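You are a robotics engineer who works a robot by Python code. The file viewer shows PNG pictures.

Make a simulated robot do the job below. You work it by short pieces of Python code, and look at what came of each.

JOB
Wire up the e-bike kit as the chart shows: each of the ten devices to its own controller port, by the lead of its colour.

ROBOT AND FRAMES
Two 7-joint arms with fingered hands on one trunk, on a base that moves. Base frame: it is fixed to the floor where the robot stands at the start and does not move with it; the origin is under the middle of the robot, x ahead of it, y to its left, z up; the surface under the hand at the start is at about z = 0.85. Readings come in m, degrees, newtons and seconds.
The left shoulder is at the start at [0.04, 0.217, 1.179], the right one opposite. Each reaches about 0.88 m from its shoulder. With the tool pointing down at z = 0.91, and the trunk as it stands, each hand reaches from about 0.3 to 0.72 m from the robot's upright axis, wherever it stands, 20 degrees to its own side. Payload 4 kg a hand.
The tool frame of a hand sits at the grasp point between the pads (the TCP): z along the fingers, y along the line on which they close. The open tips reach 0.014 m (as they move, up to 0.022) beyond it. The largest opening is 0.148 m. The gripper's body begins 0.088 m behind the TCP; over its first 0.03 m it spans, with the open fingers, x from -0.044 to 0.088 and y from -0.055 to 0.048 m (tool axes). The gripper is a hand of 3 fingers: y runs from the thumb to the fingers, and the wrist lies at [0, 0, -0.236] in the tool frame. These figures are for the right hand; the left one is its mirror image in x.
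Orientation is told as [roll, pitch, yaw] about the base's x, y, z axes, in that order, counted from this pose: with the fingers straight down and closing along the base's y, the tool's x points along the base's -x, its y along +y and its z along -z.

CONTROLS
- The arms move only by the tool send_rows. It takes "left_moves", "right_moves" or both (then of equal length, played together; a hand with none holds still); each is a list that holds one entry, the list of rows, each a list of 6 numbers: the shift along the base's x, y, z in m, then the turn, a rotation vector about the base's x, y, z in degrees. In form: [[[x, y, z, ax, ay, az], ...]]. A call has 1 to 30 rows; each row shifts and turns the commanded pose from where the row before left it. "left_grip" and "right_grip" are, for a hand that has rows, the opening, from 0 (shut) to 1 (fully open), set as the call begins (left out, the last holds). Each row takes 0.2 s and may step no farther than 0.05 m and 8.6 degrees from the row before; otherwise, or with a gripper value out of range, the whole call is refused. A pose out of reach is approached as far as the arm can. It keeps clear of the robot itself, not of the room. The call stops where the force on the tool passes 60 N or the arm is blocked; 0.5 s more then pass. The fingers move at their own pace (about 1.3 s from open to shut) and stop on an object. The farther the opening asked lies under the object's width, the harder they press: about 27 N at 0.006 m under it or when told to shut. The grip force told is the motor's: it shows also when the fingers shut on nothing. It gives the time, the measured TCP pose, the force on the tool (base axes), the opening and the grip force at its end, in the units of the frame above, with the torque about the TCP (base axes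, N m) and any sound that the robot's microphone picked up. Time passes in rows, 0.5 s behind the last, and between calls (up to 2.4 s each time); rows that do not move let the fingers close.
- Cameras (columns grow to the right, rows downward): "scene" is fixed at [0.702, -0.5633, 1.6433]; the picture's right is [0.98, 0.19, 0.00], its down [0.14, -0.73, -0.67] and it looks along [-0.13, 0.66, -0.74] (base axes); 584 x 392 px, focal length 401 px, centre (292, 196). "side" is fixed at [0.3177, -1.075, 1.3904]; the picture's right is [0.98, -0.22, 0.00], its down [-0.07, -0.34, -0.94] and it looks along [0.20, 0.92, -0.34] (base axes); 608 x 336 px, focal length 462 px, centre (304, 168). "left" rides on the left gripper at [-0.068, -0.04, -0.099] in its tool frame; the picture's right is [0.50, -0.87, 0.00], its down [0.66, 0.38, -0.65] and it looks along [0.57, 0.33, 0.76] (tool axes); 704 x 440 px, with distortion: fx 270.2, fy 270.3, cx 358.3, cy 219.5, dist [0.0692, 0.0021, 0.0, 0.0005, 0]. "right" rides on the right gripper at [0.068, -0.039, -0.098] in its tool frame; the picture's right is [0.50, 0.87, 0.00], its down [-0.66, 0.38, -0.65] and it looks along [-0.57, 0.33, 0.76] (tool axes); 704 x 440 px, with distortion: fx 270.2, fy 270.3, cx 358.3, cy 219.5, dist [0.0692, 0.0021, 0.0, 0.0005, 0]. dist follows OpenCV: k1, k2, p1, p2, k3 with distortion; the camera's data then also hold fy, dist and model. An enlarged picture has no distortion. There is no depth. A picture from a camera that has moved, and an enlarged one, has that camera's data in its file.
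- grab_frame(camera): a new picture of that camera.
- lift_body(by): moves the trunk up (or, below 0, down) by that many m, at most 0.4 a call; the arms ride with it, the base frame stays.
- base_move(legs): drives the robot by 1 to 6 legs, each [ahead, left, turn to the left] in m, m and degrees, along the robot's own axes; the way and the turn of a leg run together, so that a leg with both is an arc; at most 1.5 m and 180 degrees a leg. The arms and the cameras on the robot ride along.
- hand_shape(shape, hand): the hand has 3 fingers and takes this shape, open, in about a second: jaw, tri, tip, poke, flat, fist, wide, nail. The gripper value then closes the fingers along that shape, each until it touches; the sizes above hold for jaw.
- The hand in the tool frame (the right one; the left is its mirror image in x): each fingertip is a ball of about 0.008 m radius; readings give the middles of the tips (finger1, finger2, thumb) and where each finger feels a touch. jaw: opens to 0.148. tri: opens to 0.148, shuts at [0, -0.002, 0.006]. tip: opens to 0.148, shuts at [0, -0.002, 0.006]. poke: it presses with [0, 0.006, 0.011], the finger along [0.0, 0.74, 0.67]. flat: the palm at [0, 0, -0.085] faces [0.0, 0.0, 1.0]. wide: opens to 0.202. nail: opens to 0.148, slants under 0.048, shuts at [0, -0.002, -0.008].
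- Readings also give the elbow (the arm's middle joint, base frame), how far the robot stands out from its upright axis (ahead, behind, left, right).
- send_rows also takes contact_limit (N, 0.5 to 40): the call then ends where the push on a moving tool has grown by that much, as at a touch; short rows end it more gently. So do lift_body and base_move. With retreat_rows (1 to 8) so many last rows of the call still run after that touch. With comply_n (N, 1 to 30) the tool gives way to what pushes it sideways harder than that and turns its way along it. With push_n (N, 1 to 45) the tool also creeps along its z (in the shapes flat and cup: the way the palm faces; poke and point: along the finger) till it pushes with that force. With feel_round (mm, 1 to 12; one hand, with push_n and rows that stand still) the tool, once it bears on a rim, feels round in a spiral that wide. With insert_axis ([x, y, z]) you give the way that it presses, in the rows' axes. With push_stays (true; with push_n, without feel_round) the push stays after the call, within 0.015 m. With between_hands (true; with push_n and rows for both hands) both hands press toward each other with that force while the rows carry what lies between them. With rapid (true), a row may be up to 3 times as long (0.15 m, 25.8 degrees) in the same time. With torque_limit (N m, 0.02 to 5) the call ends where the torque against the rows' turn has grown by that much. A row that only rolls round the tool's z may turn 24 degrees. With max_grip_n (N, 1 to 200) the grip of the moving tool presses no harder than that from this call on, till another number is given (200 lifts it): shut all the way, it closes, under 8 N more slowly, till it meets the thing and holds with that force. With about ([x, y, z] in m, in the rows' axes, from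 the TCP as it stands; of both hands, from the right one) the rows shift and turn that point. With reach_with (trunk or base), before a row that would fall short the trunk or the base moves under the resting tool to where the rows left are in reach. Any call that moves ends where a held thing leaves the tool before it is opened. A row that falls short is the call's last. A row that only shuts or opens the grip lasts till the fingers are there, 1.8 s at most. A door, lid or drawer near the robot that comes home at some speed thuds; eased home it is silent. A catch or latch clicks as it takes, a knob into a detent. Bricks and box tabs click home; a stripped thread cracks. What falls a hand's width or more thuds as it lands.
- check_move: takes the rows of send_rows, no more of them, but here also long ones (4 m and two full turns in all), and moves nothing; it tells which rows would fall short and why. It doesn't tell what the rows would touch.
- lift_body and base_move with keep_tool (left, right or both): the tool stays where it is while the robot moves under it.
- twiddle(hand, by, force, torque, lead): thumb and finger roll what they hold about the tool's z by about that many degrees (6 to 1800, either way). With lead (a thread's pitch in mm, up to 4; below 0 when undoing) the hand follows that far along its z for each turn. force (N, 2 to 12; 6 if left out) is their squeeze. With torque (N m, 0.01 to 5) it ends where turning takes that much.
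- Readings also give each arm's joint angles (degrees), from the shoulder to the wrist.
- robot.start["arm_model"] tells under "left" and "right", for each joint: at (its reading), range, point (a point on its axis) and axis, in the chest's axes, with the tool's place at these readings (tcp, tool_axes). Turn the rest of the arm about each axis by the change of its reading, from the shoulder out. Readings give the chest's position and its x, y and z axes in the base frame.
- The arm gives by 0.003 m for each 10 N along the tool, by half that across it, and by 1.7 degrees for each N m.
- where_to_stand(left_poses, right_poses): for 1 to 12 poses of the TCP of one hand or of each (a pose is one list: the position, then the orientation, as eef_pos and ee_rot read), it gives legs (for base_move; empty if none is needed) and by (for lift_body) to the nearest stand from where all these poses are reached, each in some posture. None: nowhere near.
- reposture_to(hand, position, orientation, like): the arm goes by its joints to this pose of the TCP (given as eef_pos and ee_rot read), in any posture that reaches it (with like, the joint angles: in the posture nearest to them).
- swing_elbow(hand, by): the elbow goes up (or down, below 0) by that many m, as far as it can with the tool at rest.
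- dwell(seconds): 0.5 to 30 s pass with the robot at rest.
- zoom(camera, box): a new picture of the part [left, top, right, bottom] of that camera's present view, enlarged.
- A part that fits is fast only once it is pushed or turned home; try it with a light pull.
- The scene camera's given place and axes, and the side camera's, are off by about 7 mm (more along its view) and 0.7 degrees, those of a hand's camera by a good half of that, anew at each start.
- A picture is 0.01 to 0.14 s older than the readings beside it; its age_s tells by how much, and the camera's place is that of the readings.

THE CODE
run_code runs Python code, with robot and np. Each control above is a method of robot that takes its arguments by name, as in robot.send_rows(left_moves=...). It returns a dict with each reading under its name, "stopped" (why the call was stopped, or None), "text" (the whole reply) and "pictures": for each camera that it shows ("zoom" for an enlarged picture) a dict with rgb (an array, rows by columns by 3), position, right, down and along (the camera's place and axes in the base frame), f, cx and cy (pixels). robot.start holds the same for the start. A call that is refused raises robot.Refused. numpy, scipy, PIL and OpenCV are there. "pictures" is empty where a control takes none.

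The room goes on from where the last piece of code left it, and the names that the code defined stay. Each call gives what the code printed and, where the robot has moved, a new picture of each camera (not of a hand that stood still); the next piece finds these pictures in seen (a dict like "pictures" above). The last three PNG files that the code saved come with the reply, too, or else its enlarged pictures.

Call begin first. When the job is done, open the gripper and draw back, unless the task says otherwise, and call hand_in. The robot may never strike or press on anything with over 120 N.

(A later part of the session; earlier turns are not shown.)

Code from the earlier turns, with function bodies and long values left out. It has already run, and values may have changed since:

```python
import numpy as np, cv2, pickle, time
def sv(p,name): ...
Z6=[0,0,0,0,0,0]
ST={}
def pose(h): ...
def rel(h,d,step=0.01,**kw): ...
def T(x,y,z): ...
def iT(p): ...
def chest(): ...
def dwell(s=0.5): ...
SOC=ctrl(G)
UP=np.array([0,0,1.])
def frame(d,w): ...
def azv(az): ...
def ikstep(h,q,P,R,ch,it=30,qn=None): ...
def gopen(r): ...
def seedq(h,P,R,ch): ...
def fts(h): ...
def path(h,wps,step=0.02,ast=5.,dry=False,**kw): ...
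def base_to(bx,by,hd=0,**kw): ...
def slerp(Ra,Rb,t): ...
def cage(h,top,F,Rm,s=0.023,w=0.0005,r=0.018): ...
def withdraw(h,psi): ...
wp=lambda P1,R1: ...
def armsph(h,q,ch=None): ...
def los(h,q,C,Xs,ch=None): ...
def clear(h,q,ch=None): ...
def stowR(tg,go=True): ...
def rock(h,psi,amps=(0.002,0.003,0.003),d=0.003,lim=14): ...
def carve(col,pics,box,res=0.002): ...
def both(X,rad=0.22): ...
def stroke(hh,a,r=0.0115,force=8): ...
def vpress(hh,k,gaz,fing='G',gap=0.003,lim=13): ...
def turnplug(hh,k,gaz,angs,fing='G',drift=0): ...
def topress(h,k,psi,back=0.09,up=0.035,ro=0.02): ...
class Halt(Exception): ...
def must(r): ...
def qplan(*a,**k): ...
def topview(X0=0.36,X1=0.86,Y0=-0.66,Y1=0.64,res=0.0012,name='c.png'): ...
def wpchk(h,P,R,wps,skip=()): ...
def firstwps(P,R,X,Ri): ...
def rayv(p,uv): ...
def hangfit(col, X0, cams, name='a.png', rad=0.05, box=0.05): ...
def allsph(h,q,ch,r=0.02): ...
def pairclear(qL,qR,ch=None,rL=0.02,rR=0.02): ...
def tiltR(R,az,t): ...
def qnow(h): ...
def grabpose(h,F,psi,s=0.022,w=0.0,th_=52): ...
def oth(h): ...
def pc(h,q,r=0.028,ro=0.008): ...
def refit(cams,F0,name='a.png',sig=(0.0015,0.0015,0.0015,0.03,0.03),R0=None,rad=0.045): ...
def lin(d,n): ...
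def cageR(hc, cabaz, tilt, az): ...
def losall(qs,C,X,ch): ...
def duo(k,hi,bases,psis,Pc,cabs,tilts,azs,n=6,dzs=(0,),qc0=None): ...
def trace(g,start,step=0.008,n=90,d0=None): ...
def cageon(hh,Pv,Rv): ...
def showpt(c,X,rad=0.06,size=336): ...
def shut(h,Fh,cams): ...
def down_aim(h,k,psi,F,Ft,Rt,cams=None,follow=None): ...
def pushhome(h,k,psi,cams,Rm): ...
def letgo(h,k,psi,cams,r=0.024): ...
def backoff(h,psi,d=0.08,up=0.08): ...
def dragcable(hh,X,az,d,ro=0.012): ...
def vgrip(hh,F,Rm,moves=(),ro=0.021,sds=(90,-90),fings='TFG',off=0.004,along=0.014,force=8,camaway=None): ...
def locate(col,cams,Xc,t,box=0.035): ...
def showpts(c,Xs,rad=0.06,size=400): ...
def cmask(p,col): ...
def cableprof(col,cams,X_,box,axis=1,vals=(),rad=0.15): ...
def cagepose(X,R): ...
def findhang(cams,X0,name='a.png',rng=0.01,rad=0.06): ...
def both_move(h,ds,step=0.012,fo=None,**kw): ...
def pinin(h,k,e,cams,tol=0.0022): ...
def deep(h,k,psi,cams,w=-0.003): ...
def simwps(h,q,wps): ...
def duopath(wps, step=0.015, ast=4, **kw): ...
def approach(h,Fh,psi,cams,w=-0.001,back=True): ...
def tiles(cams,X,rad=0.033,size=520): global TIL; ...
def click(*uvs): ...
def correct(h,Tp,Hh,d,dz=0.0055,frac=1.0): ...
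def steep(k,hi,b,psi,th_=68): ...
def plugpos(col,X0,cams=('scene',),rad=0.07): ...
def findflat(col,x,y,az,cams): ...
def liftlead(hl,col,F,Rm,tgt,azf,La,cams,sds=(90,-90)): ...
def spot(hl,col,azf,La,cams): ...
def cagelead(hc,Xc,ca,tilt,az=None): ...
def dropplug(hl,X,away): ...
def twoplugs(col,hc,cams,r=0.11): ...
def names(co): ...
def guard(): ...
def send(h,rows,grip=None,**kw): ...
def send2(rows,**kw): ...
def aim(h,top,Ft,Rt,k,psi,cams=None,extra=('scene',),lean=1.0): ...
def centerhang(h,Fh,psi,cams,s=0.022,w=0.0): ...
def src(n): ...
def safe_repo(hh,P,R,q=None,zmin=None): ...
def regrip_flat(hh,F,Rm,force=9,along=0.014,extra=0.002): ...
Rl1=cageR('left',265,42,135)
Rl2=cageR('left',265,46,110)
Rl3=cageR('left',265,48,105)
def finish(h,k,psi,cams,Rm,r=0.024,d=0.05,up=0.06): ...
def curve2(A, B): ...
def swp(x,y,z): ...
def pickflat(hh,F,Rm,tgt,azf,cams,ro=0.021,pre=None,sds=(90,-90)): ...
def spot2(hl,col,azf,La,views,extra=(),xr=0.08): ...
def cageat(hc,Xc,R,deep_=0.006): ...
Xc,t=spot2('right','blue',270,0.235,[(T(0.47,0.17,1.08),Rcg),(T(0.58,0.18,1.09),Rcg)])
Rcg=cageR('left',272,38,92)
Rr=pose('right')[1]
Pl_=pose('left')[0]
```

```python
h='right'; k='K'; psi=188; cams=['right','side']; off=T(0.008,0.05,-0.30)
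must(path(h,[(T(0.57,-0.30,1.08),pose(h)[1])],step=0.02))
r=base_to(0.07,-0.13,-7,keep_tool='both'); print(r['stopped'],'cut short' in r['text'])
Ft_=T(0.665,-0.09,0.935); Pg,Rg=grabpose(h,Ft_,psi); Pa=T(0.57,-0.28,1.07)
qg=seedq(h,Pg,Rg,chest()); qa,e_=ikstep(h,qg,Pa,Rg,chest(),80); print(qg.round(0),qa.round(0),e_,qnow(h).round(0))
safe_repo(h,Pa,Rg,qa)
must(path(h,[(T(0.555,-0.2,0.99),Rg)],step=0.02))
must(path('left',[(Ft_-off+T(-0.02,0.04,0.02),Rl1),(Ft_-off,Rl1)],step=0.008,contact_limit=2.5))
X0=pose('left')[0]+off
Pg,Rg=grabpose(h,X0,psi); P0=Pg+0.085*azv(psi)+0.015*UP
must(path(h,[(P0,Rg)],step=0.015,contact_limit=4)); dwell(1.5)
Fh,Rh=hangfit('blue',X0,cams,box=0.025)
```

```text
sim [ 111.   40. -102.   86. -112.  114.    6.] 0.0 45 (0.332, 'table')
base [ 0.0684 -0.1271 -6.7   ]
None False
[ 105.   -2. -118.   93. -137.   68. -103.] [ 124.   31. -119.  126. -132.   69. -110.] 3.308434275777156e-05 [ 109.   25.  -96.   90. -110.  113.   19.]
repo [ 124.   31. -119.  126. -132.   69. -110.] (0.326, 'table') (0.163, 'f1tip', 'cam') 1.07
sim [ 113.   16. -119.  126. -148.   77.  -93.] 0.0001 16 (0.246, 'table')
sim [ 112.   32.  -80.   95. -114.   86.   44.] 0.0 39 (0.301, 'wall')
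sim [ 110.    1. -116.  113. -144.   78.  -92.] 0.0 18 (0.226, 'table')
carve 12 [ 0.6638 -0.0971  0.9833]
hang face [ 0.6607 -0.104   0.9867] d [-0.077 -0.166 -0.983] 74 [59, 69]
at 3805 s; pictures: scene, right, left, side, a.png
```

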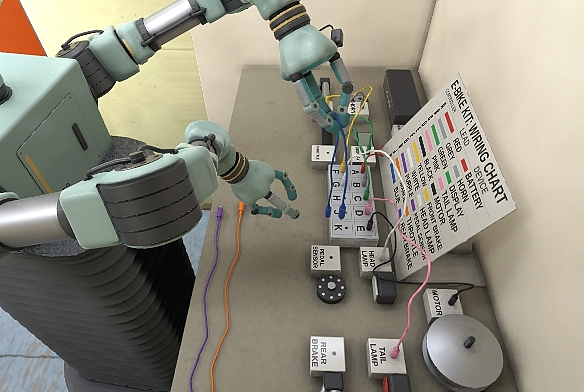

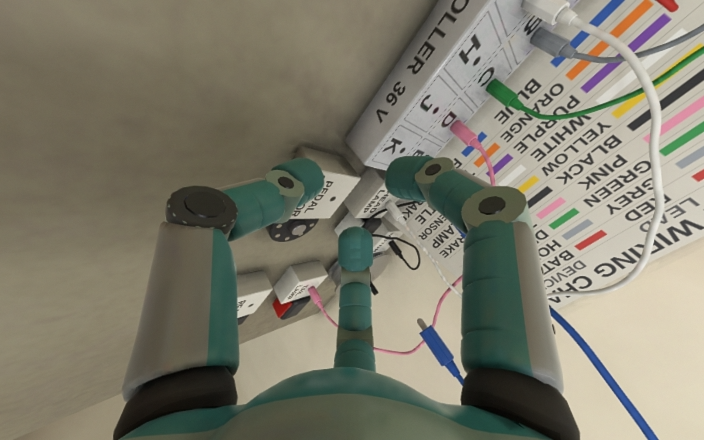

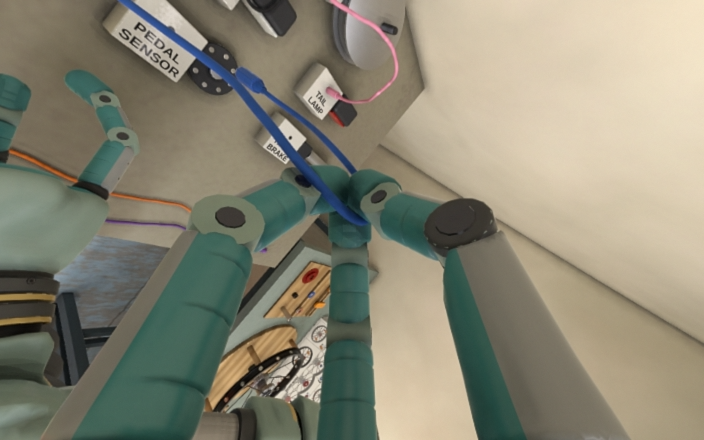

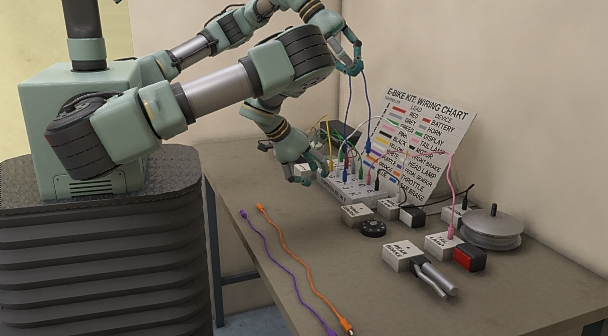

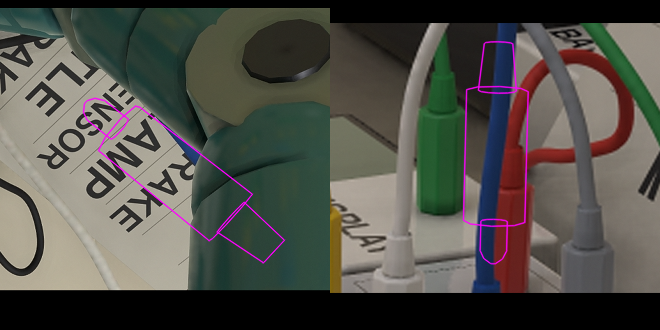

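```python
Fh,Rh=findhang(['side','scene'],X0)
```

```text
hang [ 0.6639 -0.0951  0.9312] d [ 0.001  0.012 -1.   ] 212 [129, 86]
at 3805 s; pictures: a.png
```

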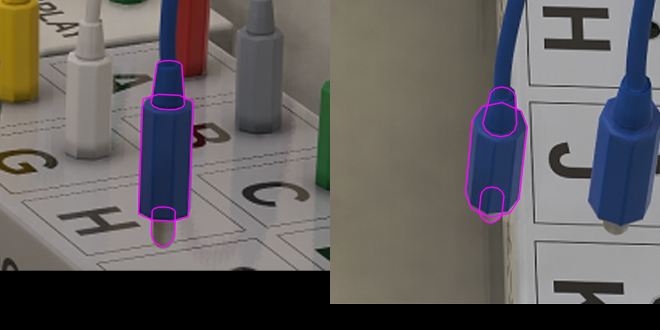

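```python
Fh=approach(h,Fh,psi,cams,w=-0.002)
```

```text
pair (0.08, 'f2k2', 'arm') (0.0473, 'Ttip', 'ctrl')
sim [ 107.   -0. -117.  101. -141.   71.  -99.] 0.0 20 (0.214, 'table')
face [ 0.6632 -0.0963  0.9312] d [-0.002  0.005 -1.   ] 224 [127, 107]
e [ 8.3  0.1 -0.1]
face [ 0.6638 -0.0951  0.9308] d [ 0.002  0.004 -1.   ] 204 [105, 103]
e [ 0.  -0.5  1.3]
face [ 0.664  -0.0949  0.9311] d [ 0.002  0.002 -1.   ] 222 [119, 114]
e [-0.  -0.  -1.1]
at 3814 s; pictures: scene, right, side, a.png
```

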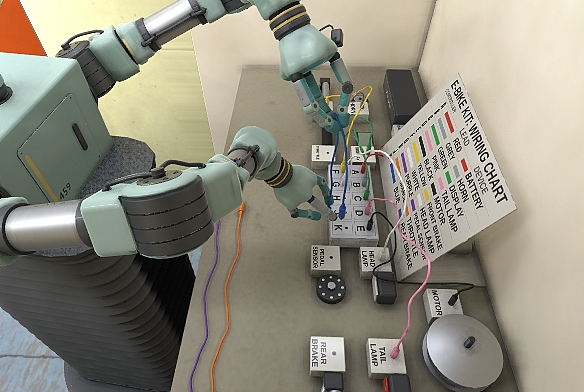

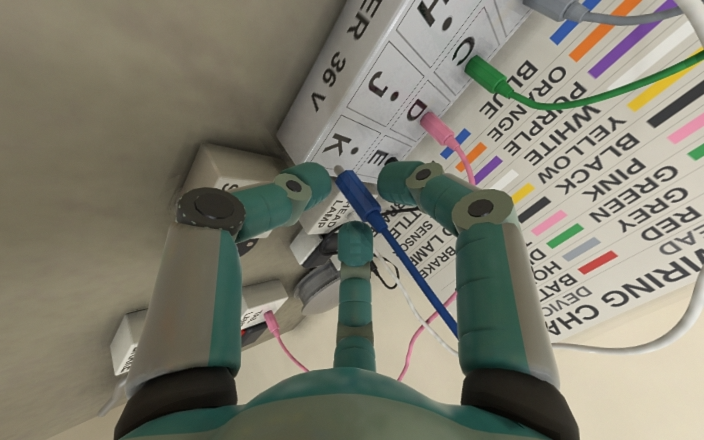

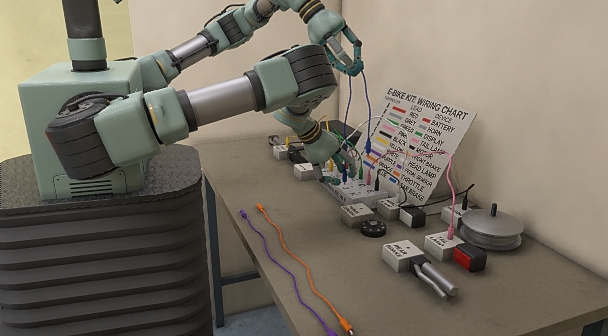

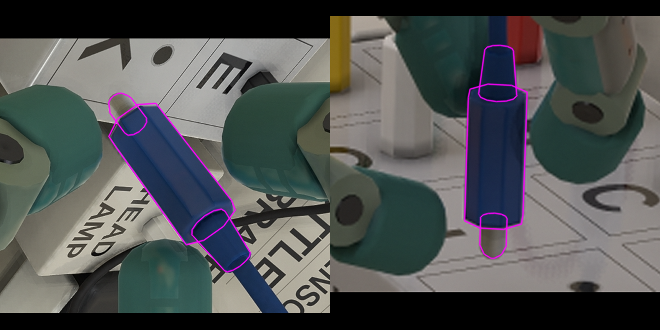

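```python
F,Ft,Rt=shut(h,Fh,cams)
assert ST[h+'_touch'] is not None
d_=SOC[k]+0.032*UP-F
both_move(h,[d_],step=0.008,fo=[d_-0.004*UP-T(0.008,0,0)],contact_limit=3); F=F+d_
e,Ft,Rt=down_aim(h,k,psi,F,Ft,Rt,cams=cams); print(qnow(h).round(0))
```

```text
3816.4 gf 13.7 gap 0.0106 [[0.0107, 0.0038, 0.0042], [-0.0128, 0.0037, 0.006], [0.0011, -0.0094, 0.0031]] [[0.0067, 0.0041, 0.0055], [-0.0077, 0.0038, 0.0053], [0.0001, -0.0052, 0.0062]]
face [ 0.6648 -0.0974  0.9309] d [ 0.169 -0.033 -0.985] 65 [37, 44]
pinch-plug [ 1.3  2.8 23.2]
3820.1 d [ 0.182 -0.029 -0.983] x [-0.1  1.4 -0.3  0.8  2.1] score 48 [34, 39] | theta 62 pinch [-21.4  -0.5  -1.7] | tip-hole [ 2.5 -0.1 13.1] [(2, [1.1, -0.0, 0.5]), (2, [-0.1, 0.3, 0.3])]
3821.6 d [ 0.016  0.001 -1.   ] x [-0.1  1.3 -0.2  1.1  2.1] score 42 [28, 36] | theta 63 pinch [-20.8  -0.2  -1.9] | tip-hole [ 0.7 -0.7  8. ] [(2, [0.5, 1.5, -0.4]), (2, [-0.1, 0.3, 0.4])]
3822.7 d [ 0.019 -0.004 -1.   ] x [0.7 1.4 0.  0.2 2.4] score 45 [35, 39] | theta 63 pinch [-21.3  -0.6  -1.5] | tip-hole [-0.4 -0.   3.8] [(1, [-0.4, 1.1, -0.4]), (1, [-0.2, 0.3, 0.3])]
e [ 0.3  0.  -3.9]
[  99.   -3. -114.   72. -117.   64. -128.]
at 3823 s; pictures: scene, right, left, side, b.png, a.png
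```

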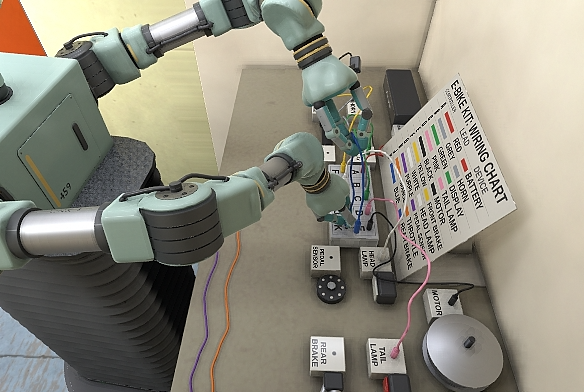

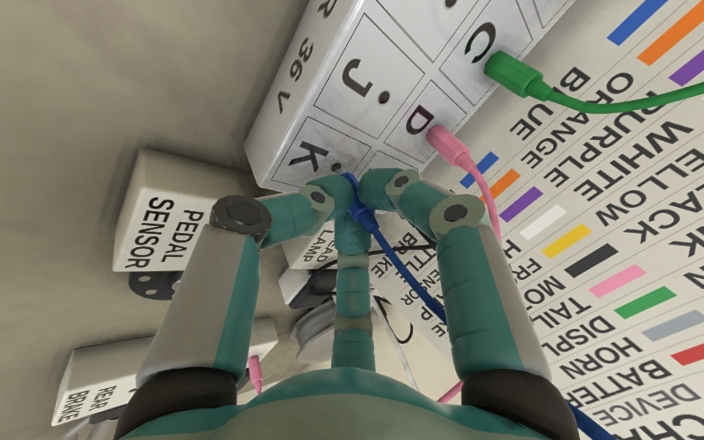

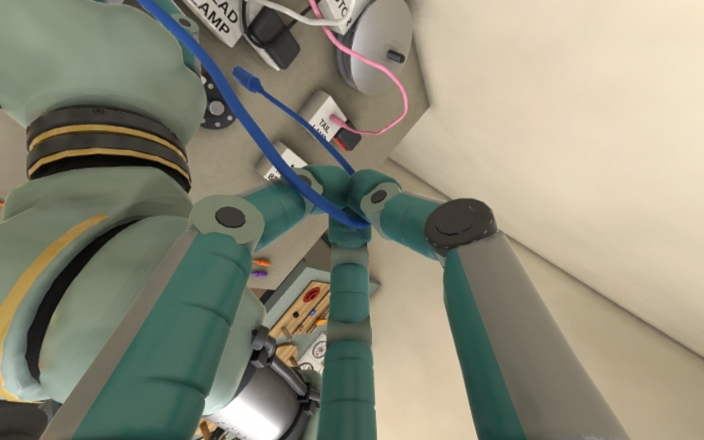

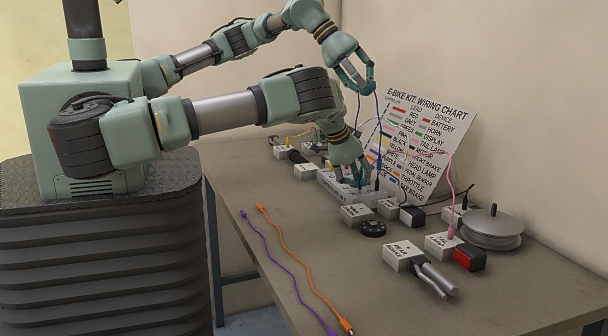

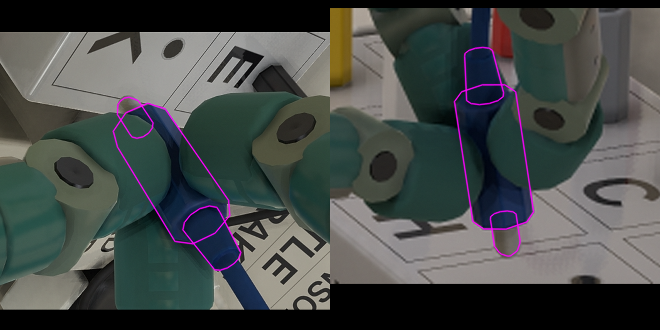

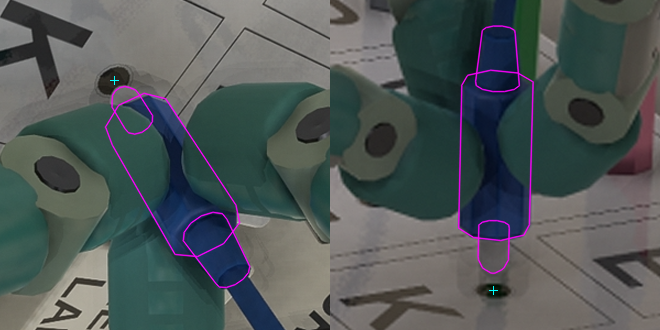

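```python
try: F,Rm=pinin(h,k,e,cams,tol=0.0025)
except Halt: print('check failed')
tiles(cams,SOC[k]+0.004*UP,rad=0.016,size=380)
```

```text
pin in F [-0.   0.6  3. ] True
reg [None, None]
K face-hole mm [-0.4 -1.   7.3] d [ 0.021 -0.004 -1.   ] 51 [31, 41]
at 3824 s; pictures: scene, right, side, c.png, a.png
```

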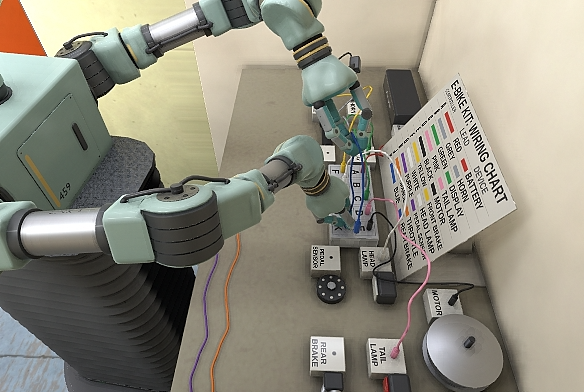

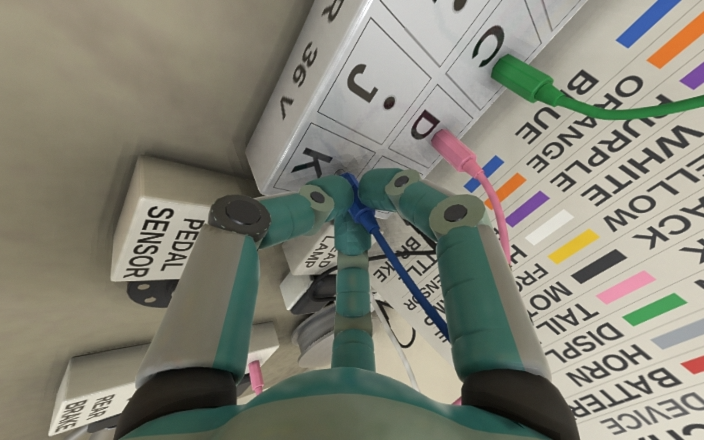

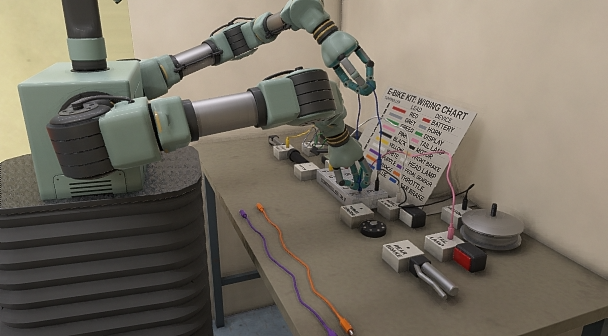

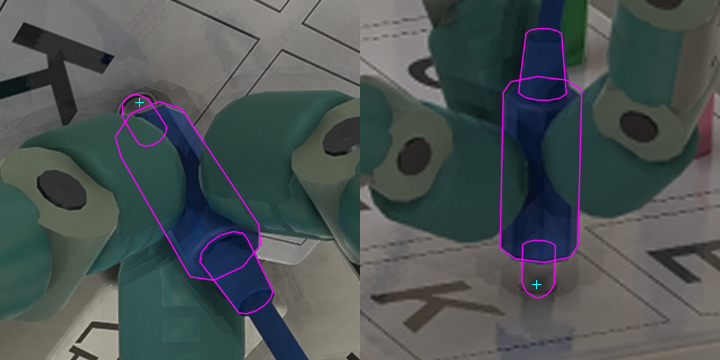

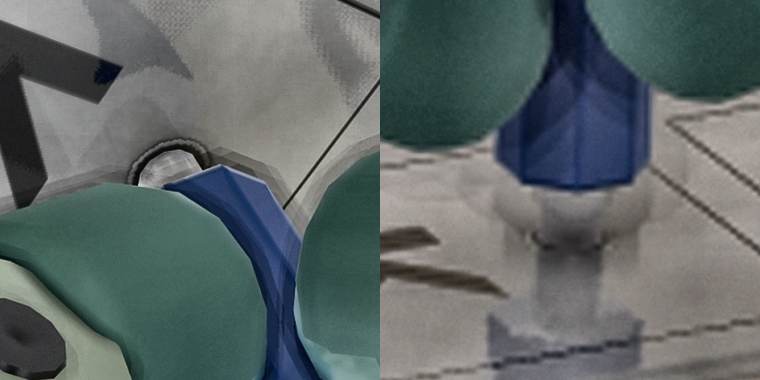

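```python
finish(h,k,psi,cams,Rm,r=0.0235)
```

```text
3825.5 [ 0.7048 -0.0973  0.9207] F [-0.5 -0.2  6.6] gf 15.5 [[0.0052, 0.0047, 0.0052], [-0.0073, 0.0042, 0.0053], [-0.0003, -0.0038, 0.0074]]
3826.1 [ 0.7044 -0.0973  0.9186] F [-0.9 -0.1 10.4] gf 15.6 [[0.0064, 0.005, 0.0048], [-0.0068, 0.0038, 0.005], [-0.0007, -0.005, 0.0067]]
  >> heard: snap
3827.1 [ 0.7046 -0.0958  0.9138] F [-1.5 -0.1 10. ] gf 15.9 [[0.0058, 0.0049, 0.0053], [-0.007, 0.0051, 0.0049], [0.0001, -0.0038, 0.0061]]
snap
home [ 0.7046 -0.0958  0.9135] [-1.8 -0.1 12.3] True
reg [None, None]
K face-hole mm [-0.  -0.5 -0.2] d [-0.014  0.003 -1.   ] 47 [28, 29]
unloaded [ 0.9 -0.6  5.5]
[-0.2 -0.4 -0.8] None
K face-hole mm [-0.2 -0.2 -0.2] d [ 0.002  0.003 -1.   ] 159 [92, 75]
at 3839 s; pictures: scene, right, side, a.png
```

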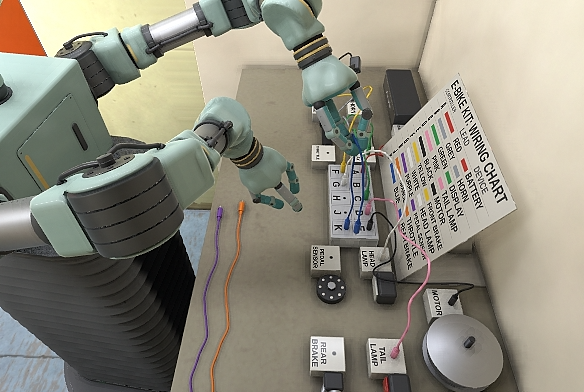

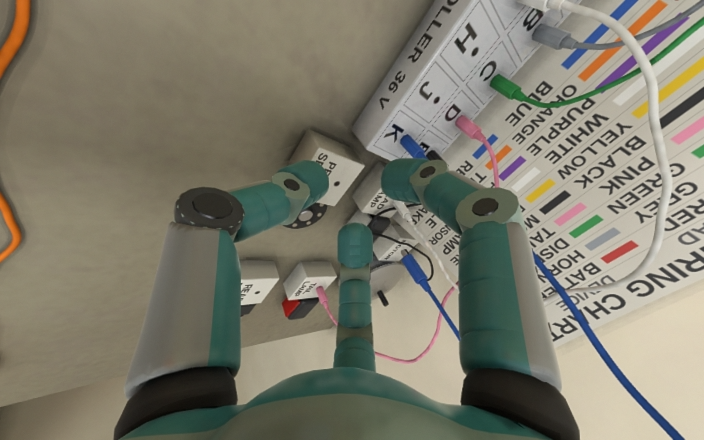

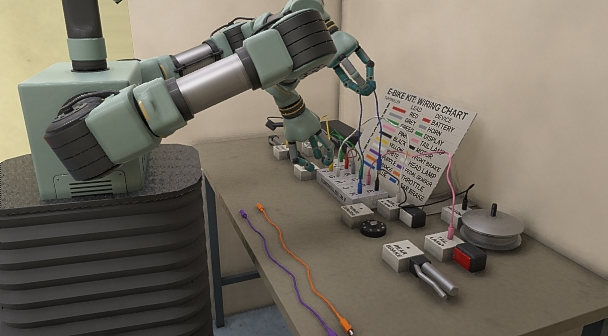

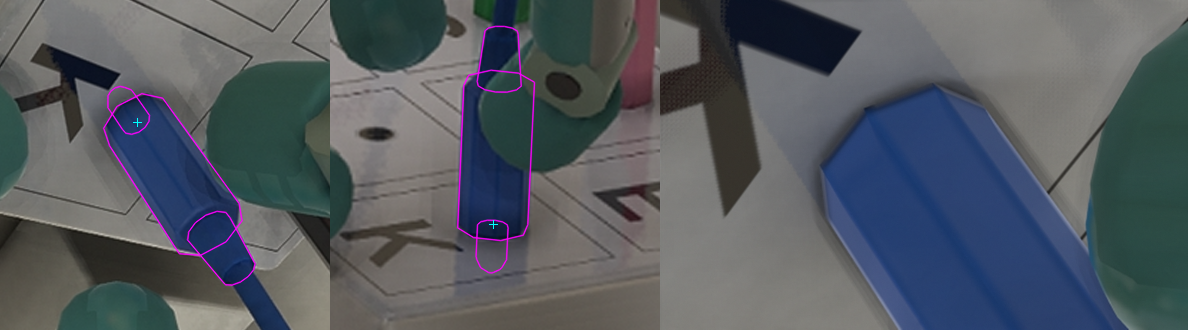

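```python
k='REAR'; psi=187
X0=T(0.665,-0.30,0.92); Pg,Rg=grabpose(h,X0,psi); P0=Pg+0.11*azv(psi)+0.05*UP
must(path(h,[(P0,Rg)],step=0.02,contact_limit=5))
r=base_to(0.05,-0.2,-10,keep_tool='both'); print(r['stopped'],'cut short' in r['text'])
for hh in ('left','right'): print(hh,iT(pose(hh)[0]),qnow(hh).round(0),clear(hh,qnow(hh)))
must(path('left',[(T(0.67,-0.2,1.165),Rl2),(T(0.652,-0.262,1.123),Rl2)],step=0.008,contact_limit=2.5)); dwell(2)
Fh,Rh=findhang(['side','right'],X0)
```

```text
sim [ 117.   36. -124.  134. -149.   71. -102.] 0.0001 10 (0.251, 'table')
base [ 0.0489 -0.2012 -9.8   ]
None False
left [ 0.6936 -0.1397  1.1863] [ 105.   44.  -79.   94. -114.   84.   34.] (0.304, 'table')
right [ 0.5462 -0.3155  0.9947] [ 114.   20. -119.  126. -145.   73.  -98.] (0.252, 'table')
sim [  93.   35.  -74.   93. -106.   72.   44.] 0.0 51 (0.241, 'cableF')
hang [ 0.662  -0.2997  0.9208] d [ 0.004  0.01  -1.   ] 183 [113, 72]
at 3860 s; pictures: scene, right, left, side, a.png
```

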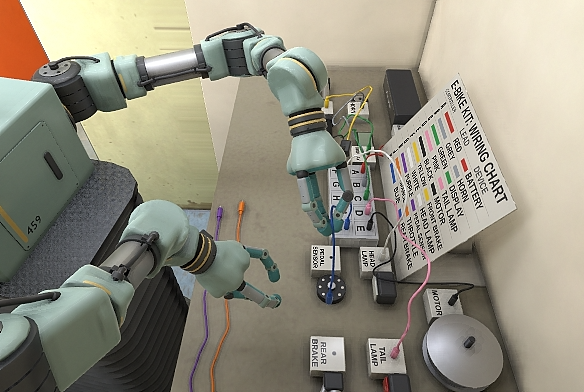

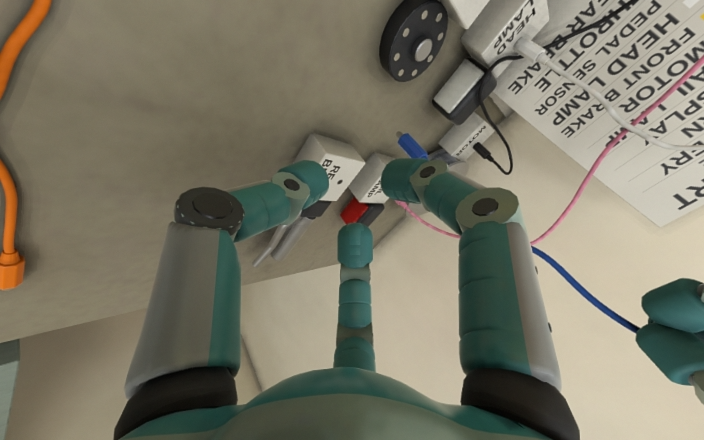

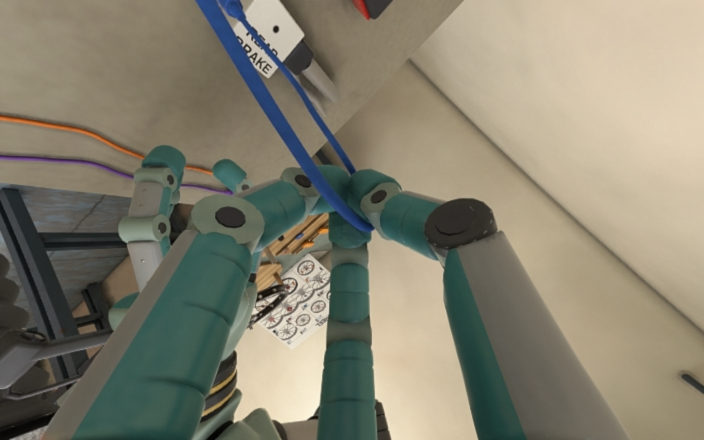

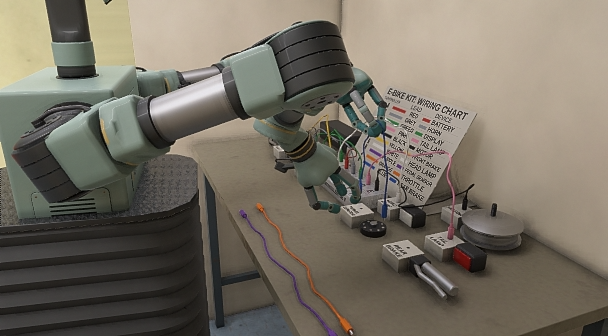

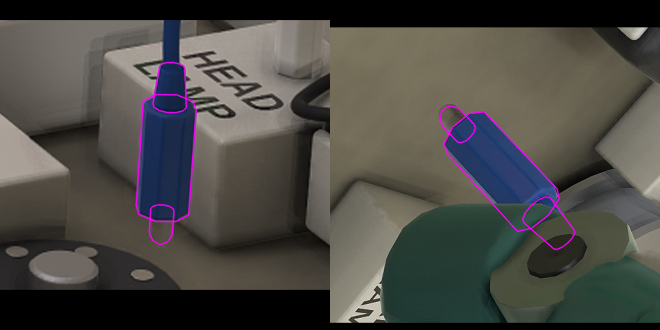

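```python
Fh=approach(h,Fh,psi,cams,w=-0.0018)
F,Ft,Rt=shut(h,Fh,cams)
```

```text
pair (0.049, 'f1k2', 'arm') (0.0494, 'Ttip', 'ped')
sim [ 105.   16. -120.  106. -144.   65. -105.] 0.0 17 (0.199, 'table')
face [ 0.6614 -0.3014  0.9208] d [ 0.002 -0.004 -1.   ] 215 [130, 97]
e [ 6.4  0.6 -1.1]
face [ 0.6619 -0.3012  0.9209] d [ 0.003 -0.007 -1.   ] 198 [119, 95]
e [ 0.1 -0.1  1.1]
3872.5 gf 14.0 gap 0.012 [[0.0112, 0.0055, 0.0058], [-0.0119, 0.0049, 0.0048], [-0.0002, -0.0093, 0.0037]] [[0.0063, 0.0042, 0.005], [-0.0071, 0.0048, 0.0053], [0.0003, -0.0039, 0.0072]]
face [ 0.6622 -0.303   0.9212] d [ 0.137 -0.014 -0.99 ] 59 [35, 40]
pinch-plug [ 1.3  2.1 20.7]
at 3873 s; pictures: scene, right, side, a.png, b.png
```

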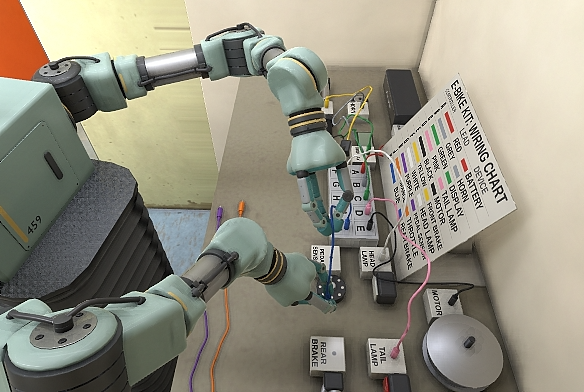

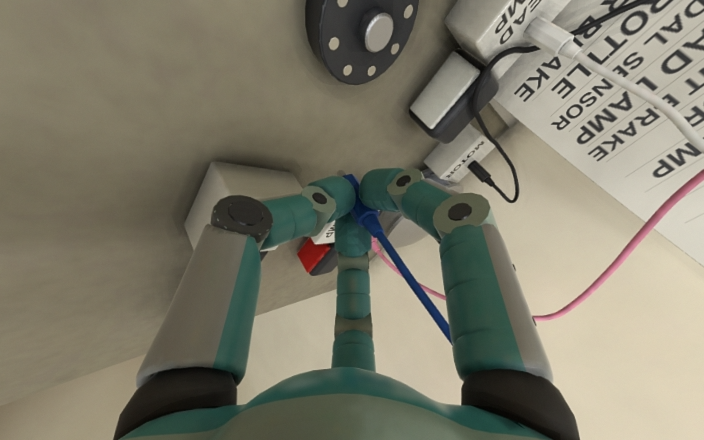

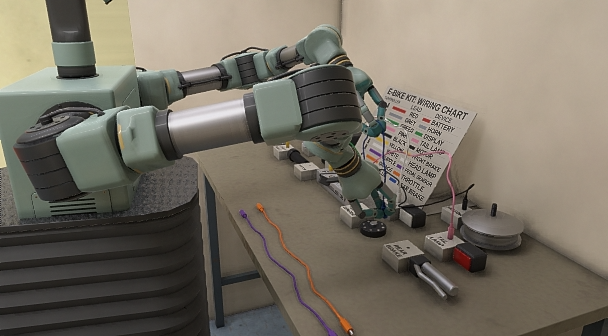

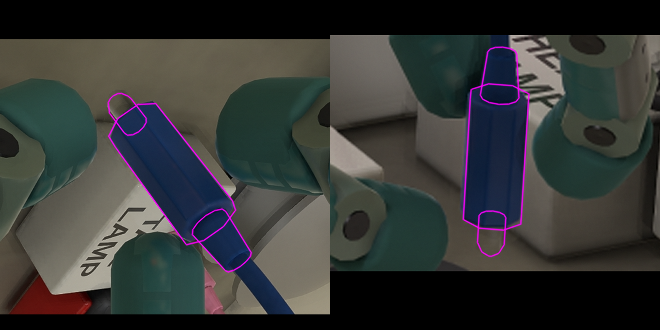

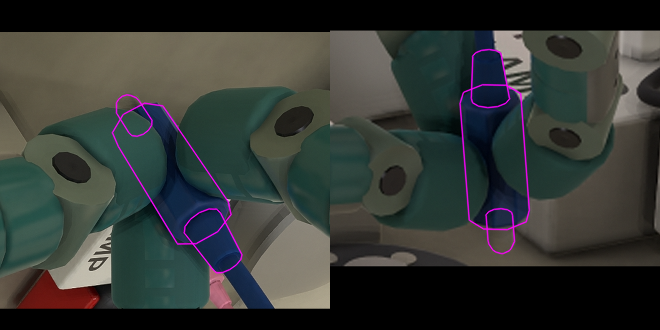

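```python
assert ST[h+'_touch'] is not None
Pi_,Ri_=pose(h)
w1={h:(Pi_+T(0.667,-0.345,0.922)-F,Ri_),'left':(T(0.662,-0.278,1.098),Rl3)}
w2={h:(Pi_+SOC[k]+0.033*UP-F,Ri_),'left':(T(0.672,-0.29,1.065),Rl3)}
duopath([w1,w2],step=0.008,contact_limit=3); dwell()
F=pose(h)[0]+pose(h)[1]@Ft; print(iT(F),pc(h,qnow(h)))
e,Ft,Rt=down_aim(h,k,psi,F,Ft,Rt,cams=cams,follow=-0.016*UP); print(qnow(h).round(0),pc(h,qnow(h)))
```

```text
[ 0.6735 -0.3866  0.9183] (0.061, 'f1tip', 'f1l1')
3878.3 d [ 0.134 -0.006 -0.991] x [-0.4  0.7  0.2 -0.1  0.7] score 59 [35, 35] | theta 60 pinch [-20.   -0.8  -2.1] | tip-hole [ 1.9  1.1 13.7] [(1, [-0.1, -0.1, -0.0]), (1, [0.1, 0.0, 0.1])]
3879.6 d [ 0.003 -0.003 -1.   ] x [-0.   1.  -0.4  0.1  1. ] score 53 [32, 41] | theta 60 pinch [-20.   -1.2  -1.7] | tip-hole [-0.1  0.4  7.4] [(1, [-0.0, 0.4, -0.3]), (1, [-0.0, 0.0, 0.1])]
3880.3 d [ 0.012  0.004 -1.   ] x [ 0.3  1.1 -0.3  0.5  0.6] score 56 [35, 39] | theta 60 pinch [-20.3  -1.2  -1.3] | tip-hole [0.3 0.5 4. ] [None, (1, [-0.1, 0.1, 0.0])]
e [-0.3 -0.4 -4.1]
[ 104.   21. -122.   92. -122.   52. -127.] (0.058, 'f1tip', 'f1base')
at 3880 s; pictures: scene, right, left, side, a.png
```

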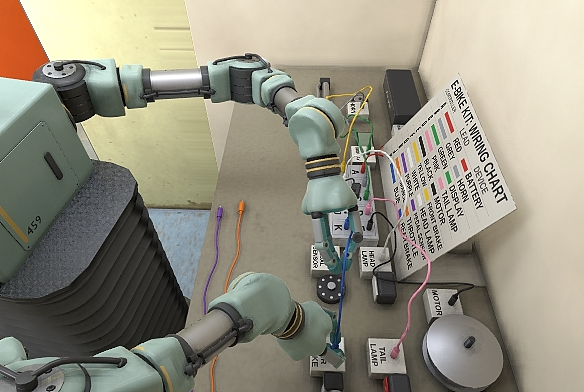

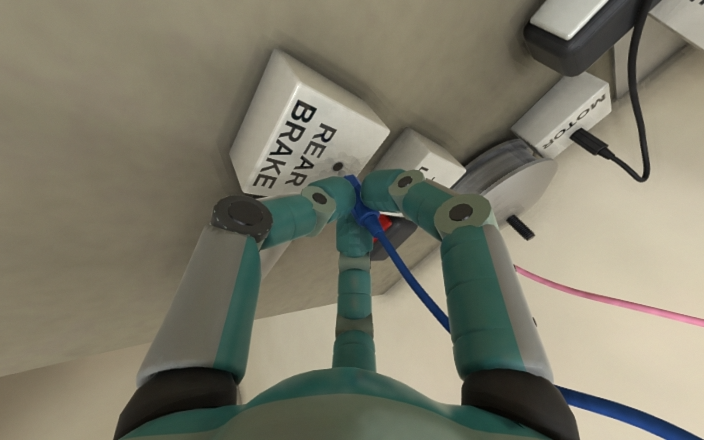

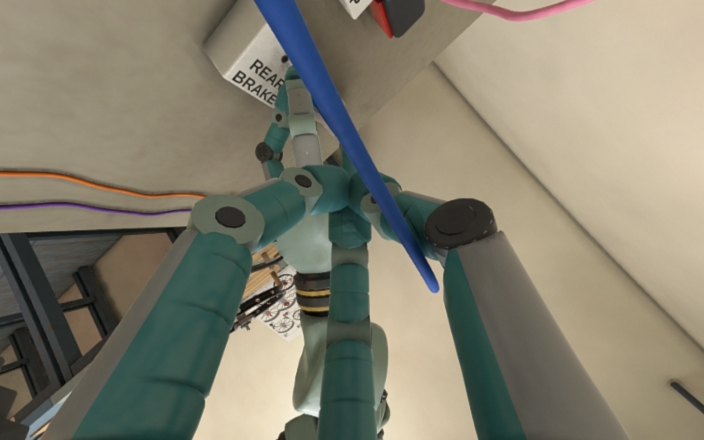

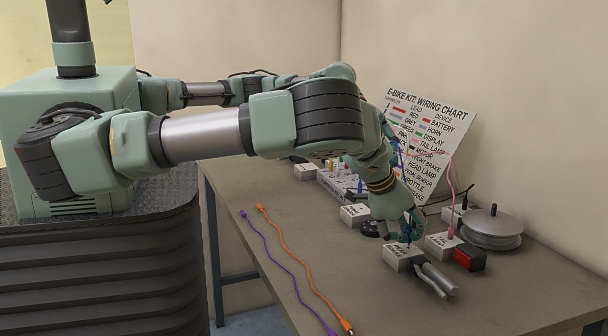

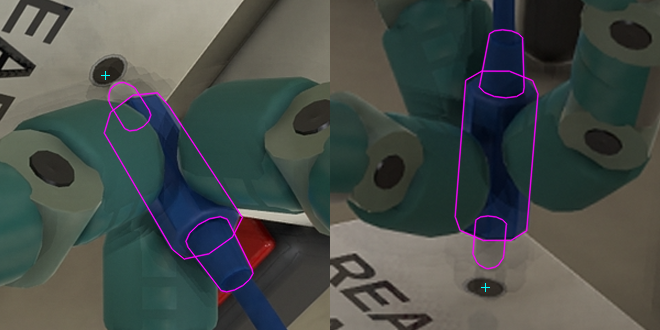

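```python
try: F,Rm=pinin(h,k,e,cams,tol=0.0025)
except Halt: print('check failed')
tiles(cams,SOC[k]+0.004*UP,rad=0.016,size=380)
```

```text
pin in F [-0.  -0.3  3.2] True
reg [None, None]
REAR face-hole mm [-0.6 -0.6  6. ] d [ 0.023 -0.004 -1.   ] 47 [34, 26]
at 3882 s; pictures: scene, right, side, c.png, a.png
```

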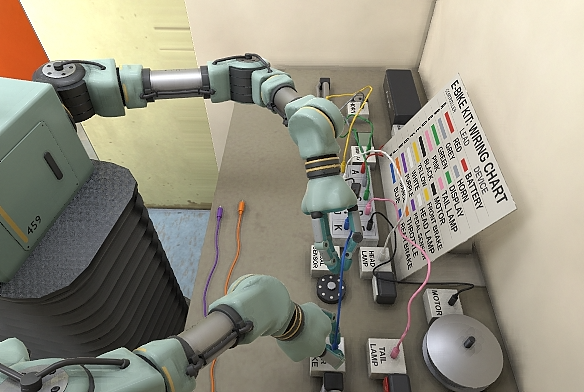

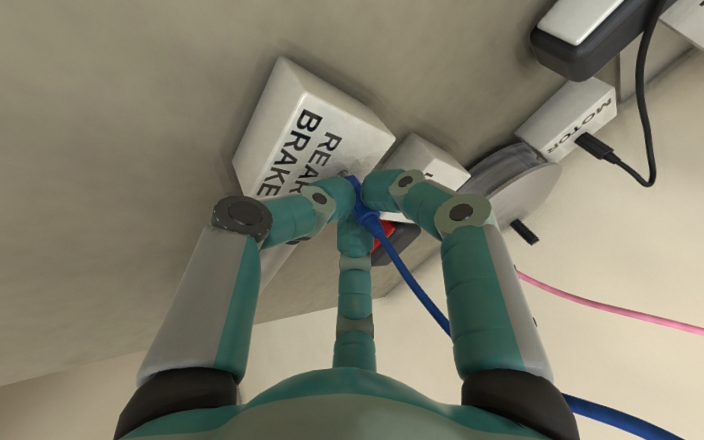

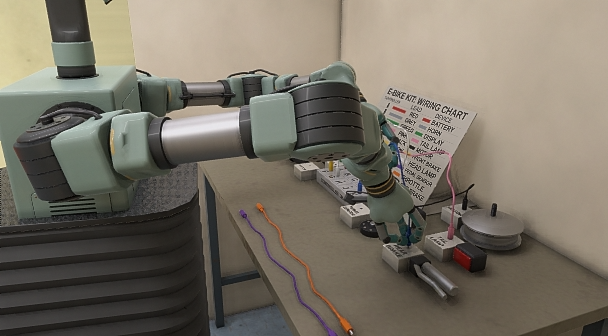

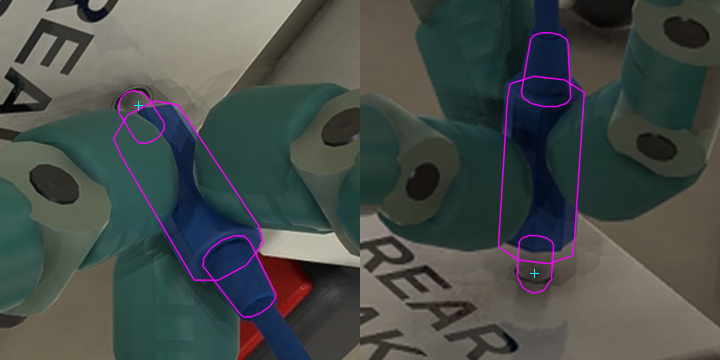

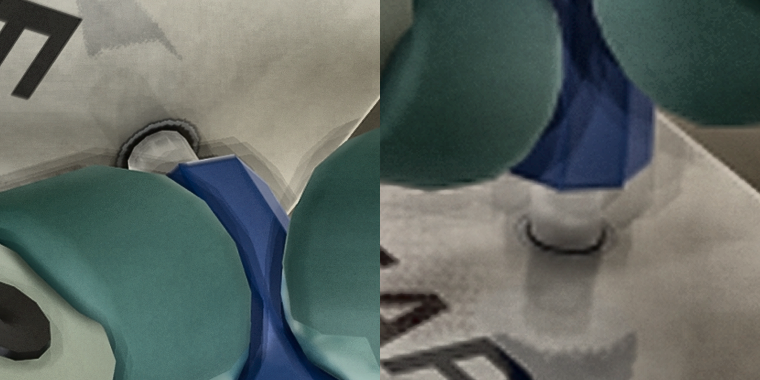

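```python
finish(h,k,psi,cams,frame(-UP,azv(180)),r=0.024)
```

```text
3883.0 [ 0.6649 -0.3844  0.9111] F [-0.3 -0.1  4.9] gf 15.9 [[0.0056, 0.0064, 0.0046], [-0.0058, 0.0064, 0.0055], [-0.0001, -0.0028, 0.0063]]
3883.8 [ 0.665  -0.3851  0.9095] F [-1.4 -0.3  9.7] gf 15.7 [[0.006, 0.0062, 0.0051], [-0.0072, 0.0073, 0.0045], [-0.0001, -0.0018, 0.0066]]
  >> heard: snap
3884.7 [ 0.6661 -0.3834  0.9051] F [-2.5 -1.1  8.8] gf 16.1 [[0.0067, 0.0064, 0.004], [-0.0072, 0.0068, 0.0052], [0.0004, -0.0029, 0.0064]]
snap
home [ 0.6657 -0.3838  0.9047] [-1.3 -1.2 11.9] True
reg [None, None]
REAR face-hole mm [ 0.  -0.2  0. ] d [-0.011 -0.036 -0.999] 44 [28, 27]
unloaded [ 0.4 -0.3  4.5]
[1.7 1.  3.9] [None, None, [-0.0052, -0.0262, 0.0151]]
REAR face-hole mm [ 0.1  0.3 -1.2] d [ 0.009  0.003 -1.   ] 138 [75, 66]
at 3898 s; pictures: scene, right, side, a.png
```

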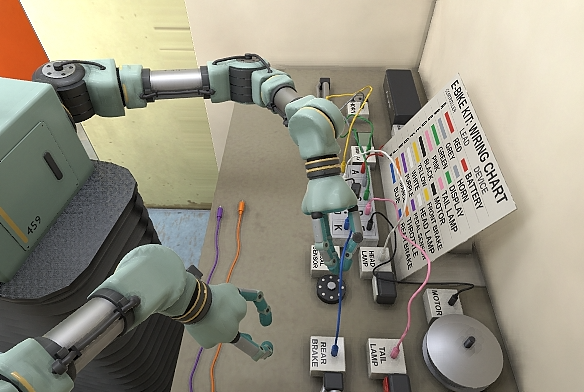

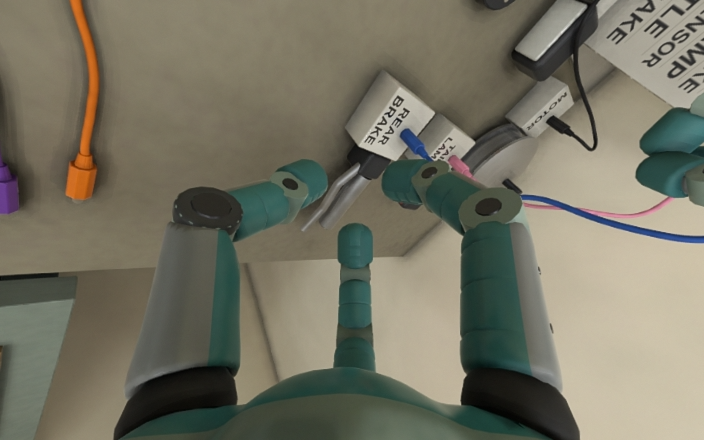

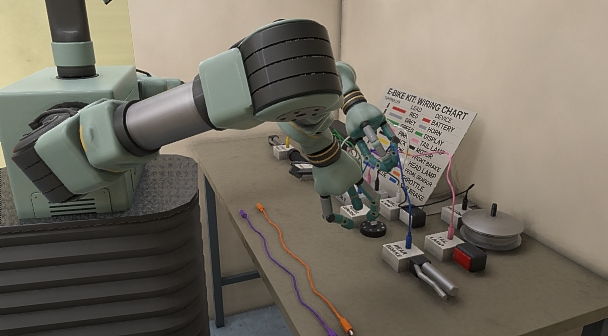

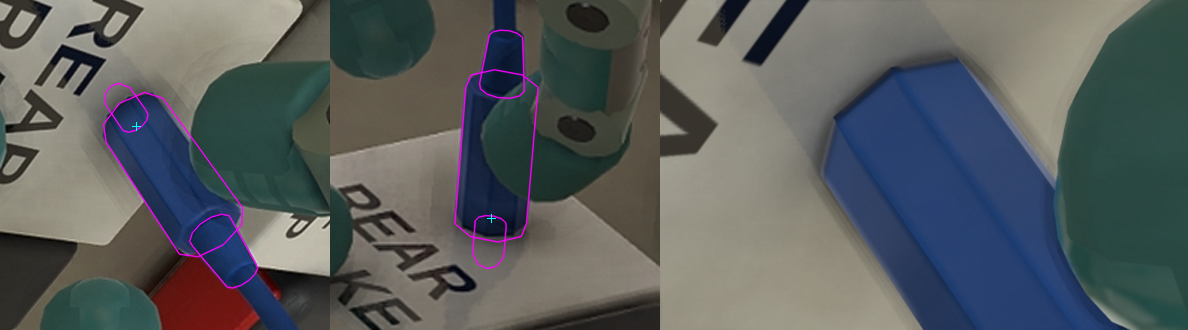

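```python
Rrel=cageR('left',265,30,115); tg=T(0.735,-0.275,1.058)
must(path('left',[(T(0.69,-0.28,1.07),Rrel),(tg,Rrel)],step=0.006,contact_limit=2.5))
send('left',[Z6]*6,grip=gopen(0.06)); dwell(1)
sv(np.hstack([showpt(c,T(0.73,-0.25,1.03),0.14,380) for c in ('scene','side','right')]),'a.png')
```

```text
sim [  96.   19.  -85.   60. -105.   83.   22.] 0.0001 42 (0.225, 'cableK')
at 3906 s; pictures: scene, left, side, a.png
```

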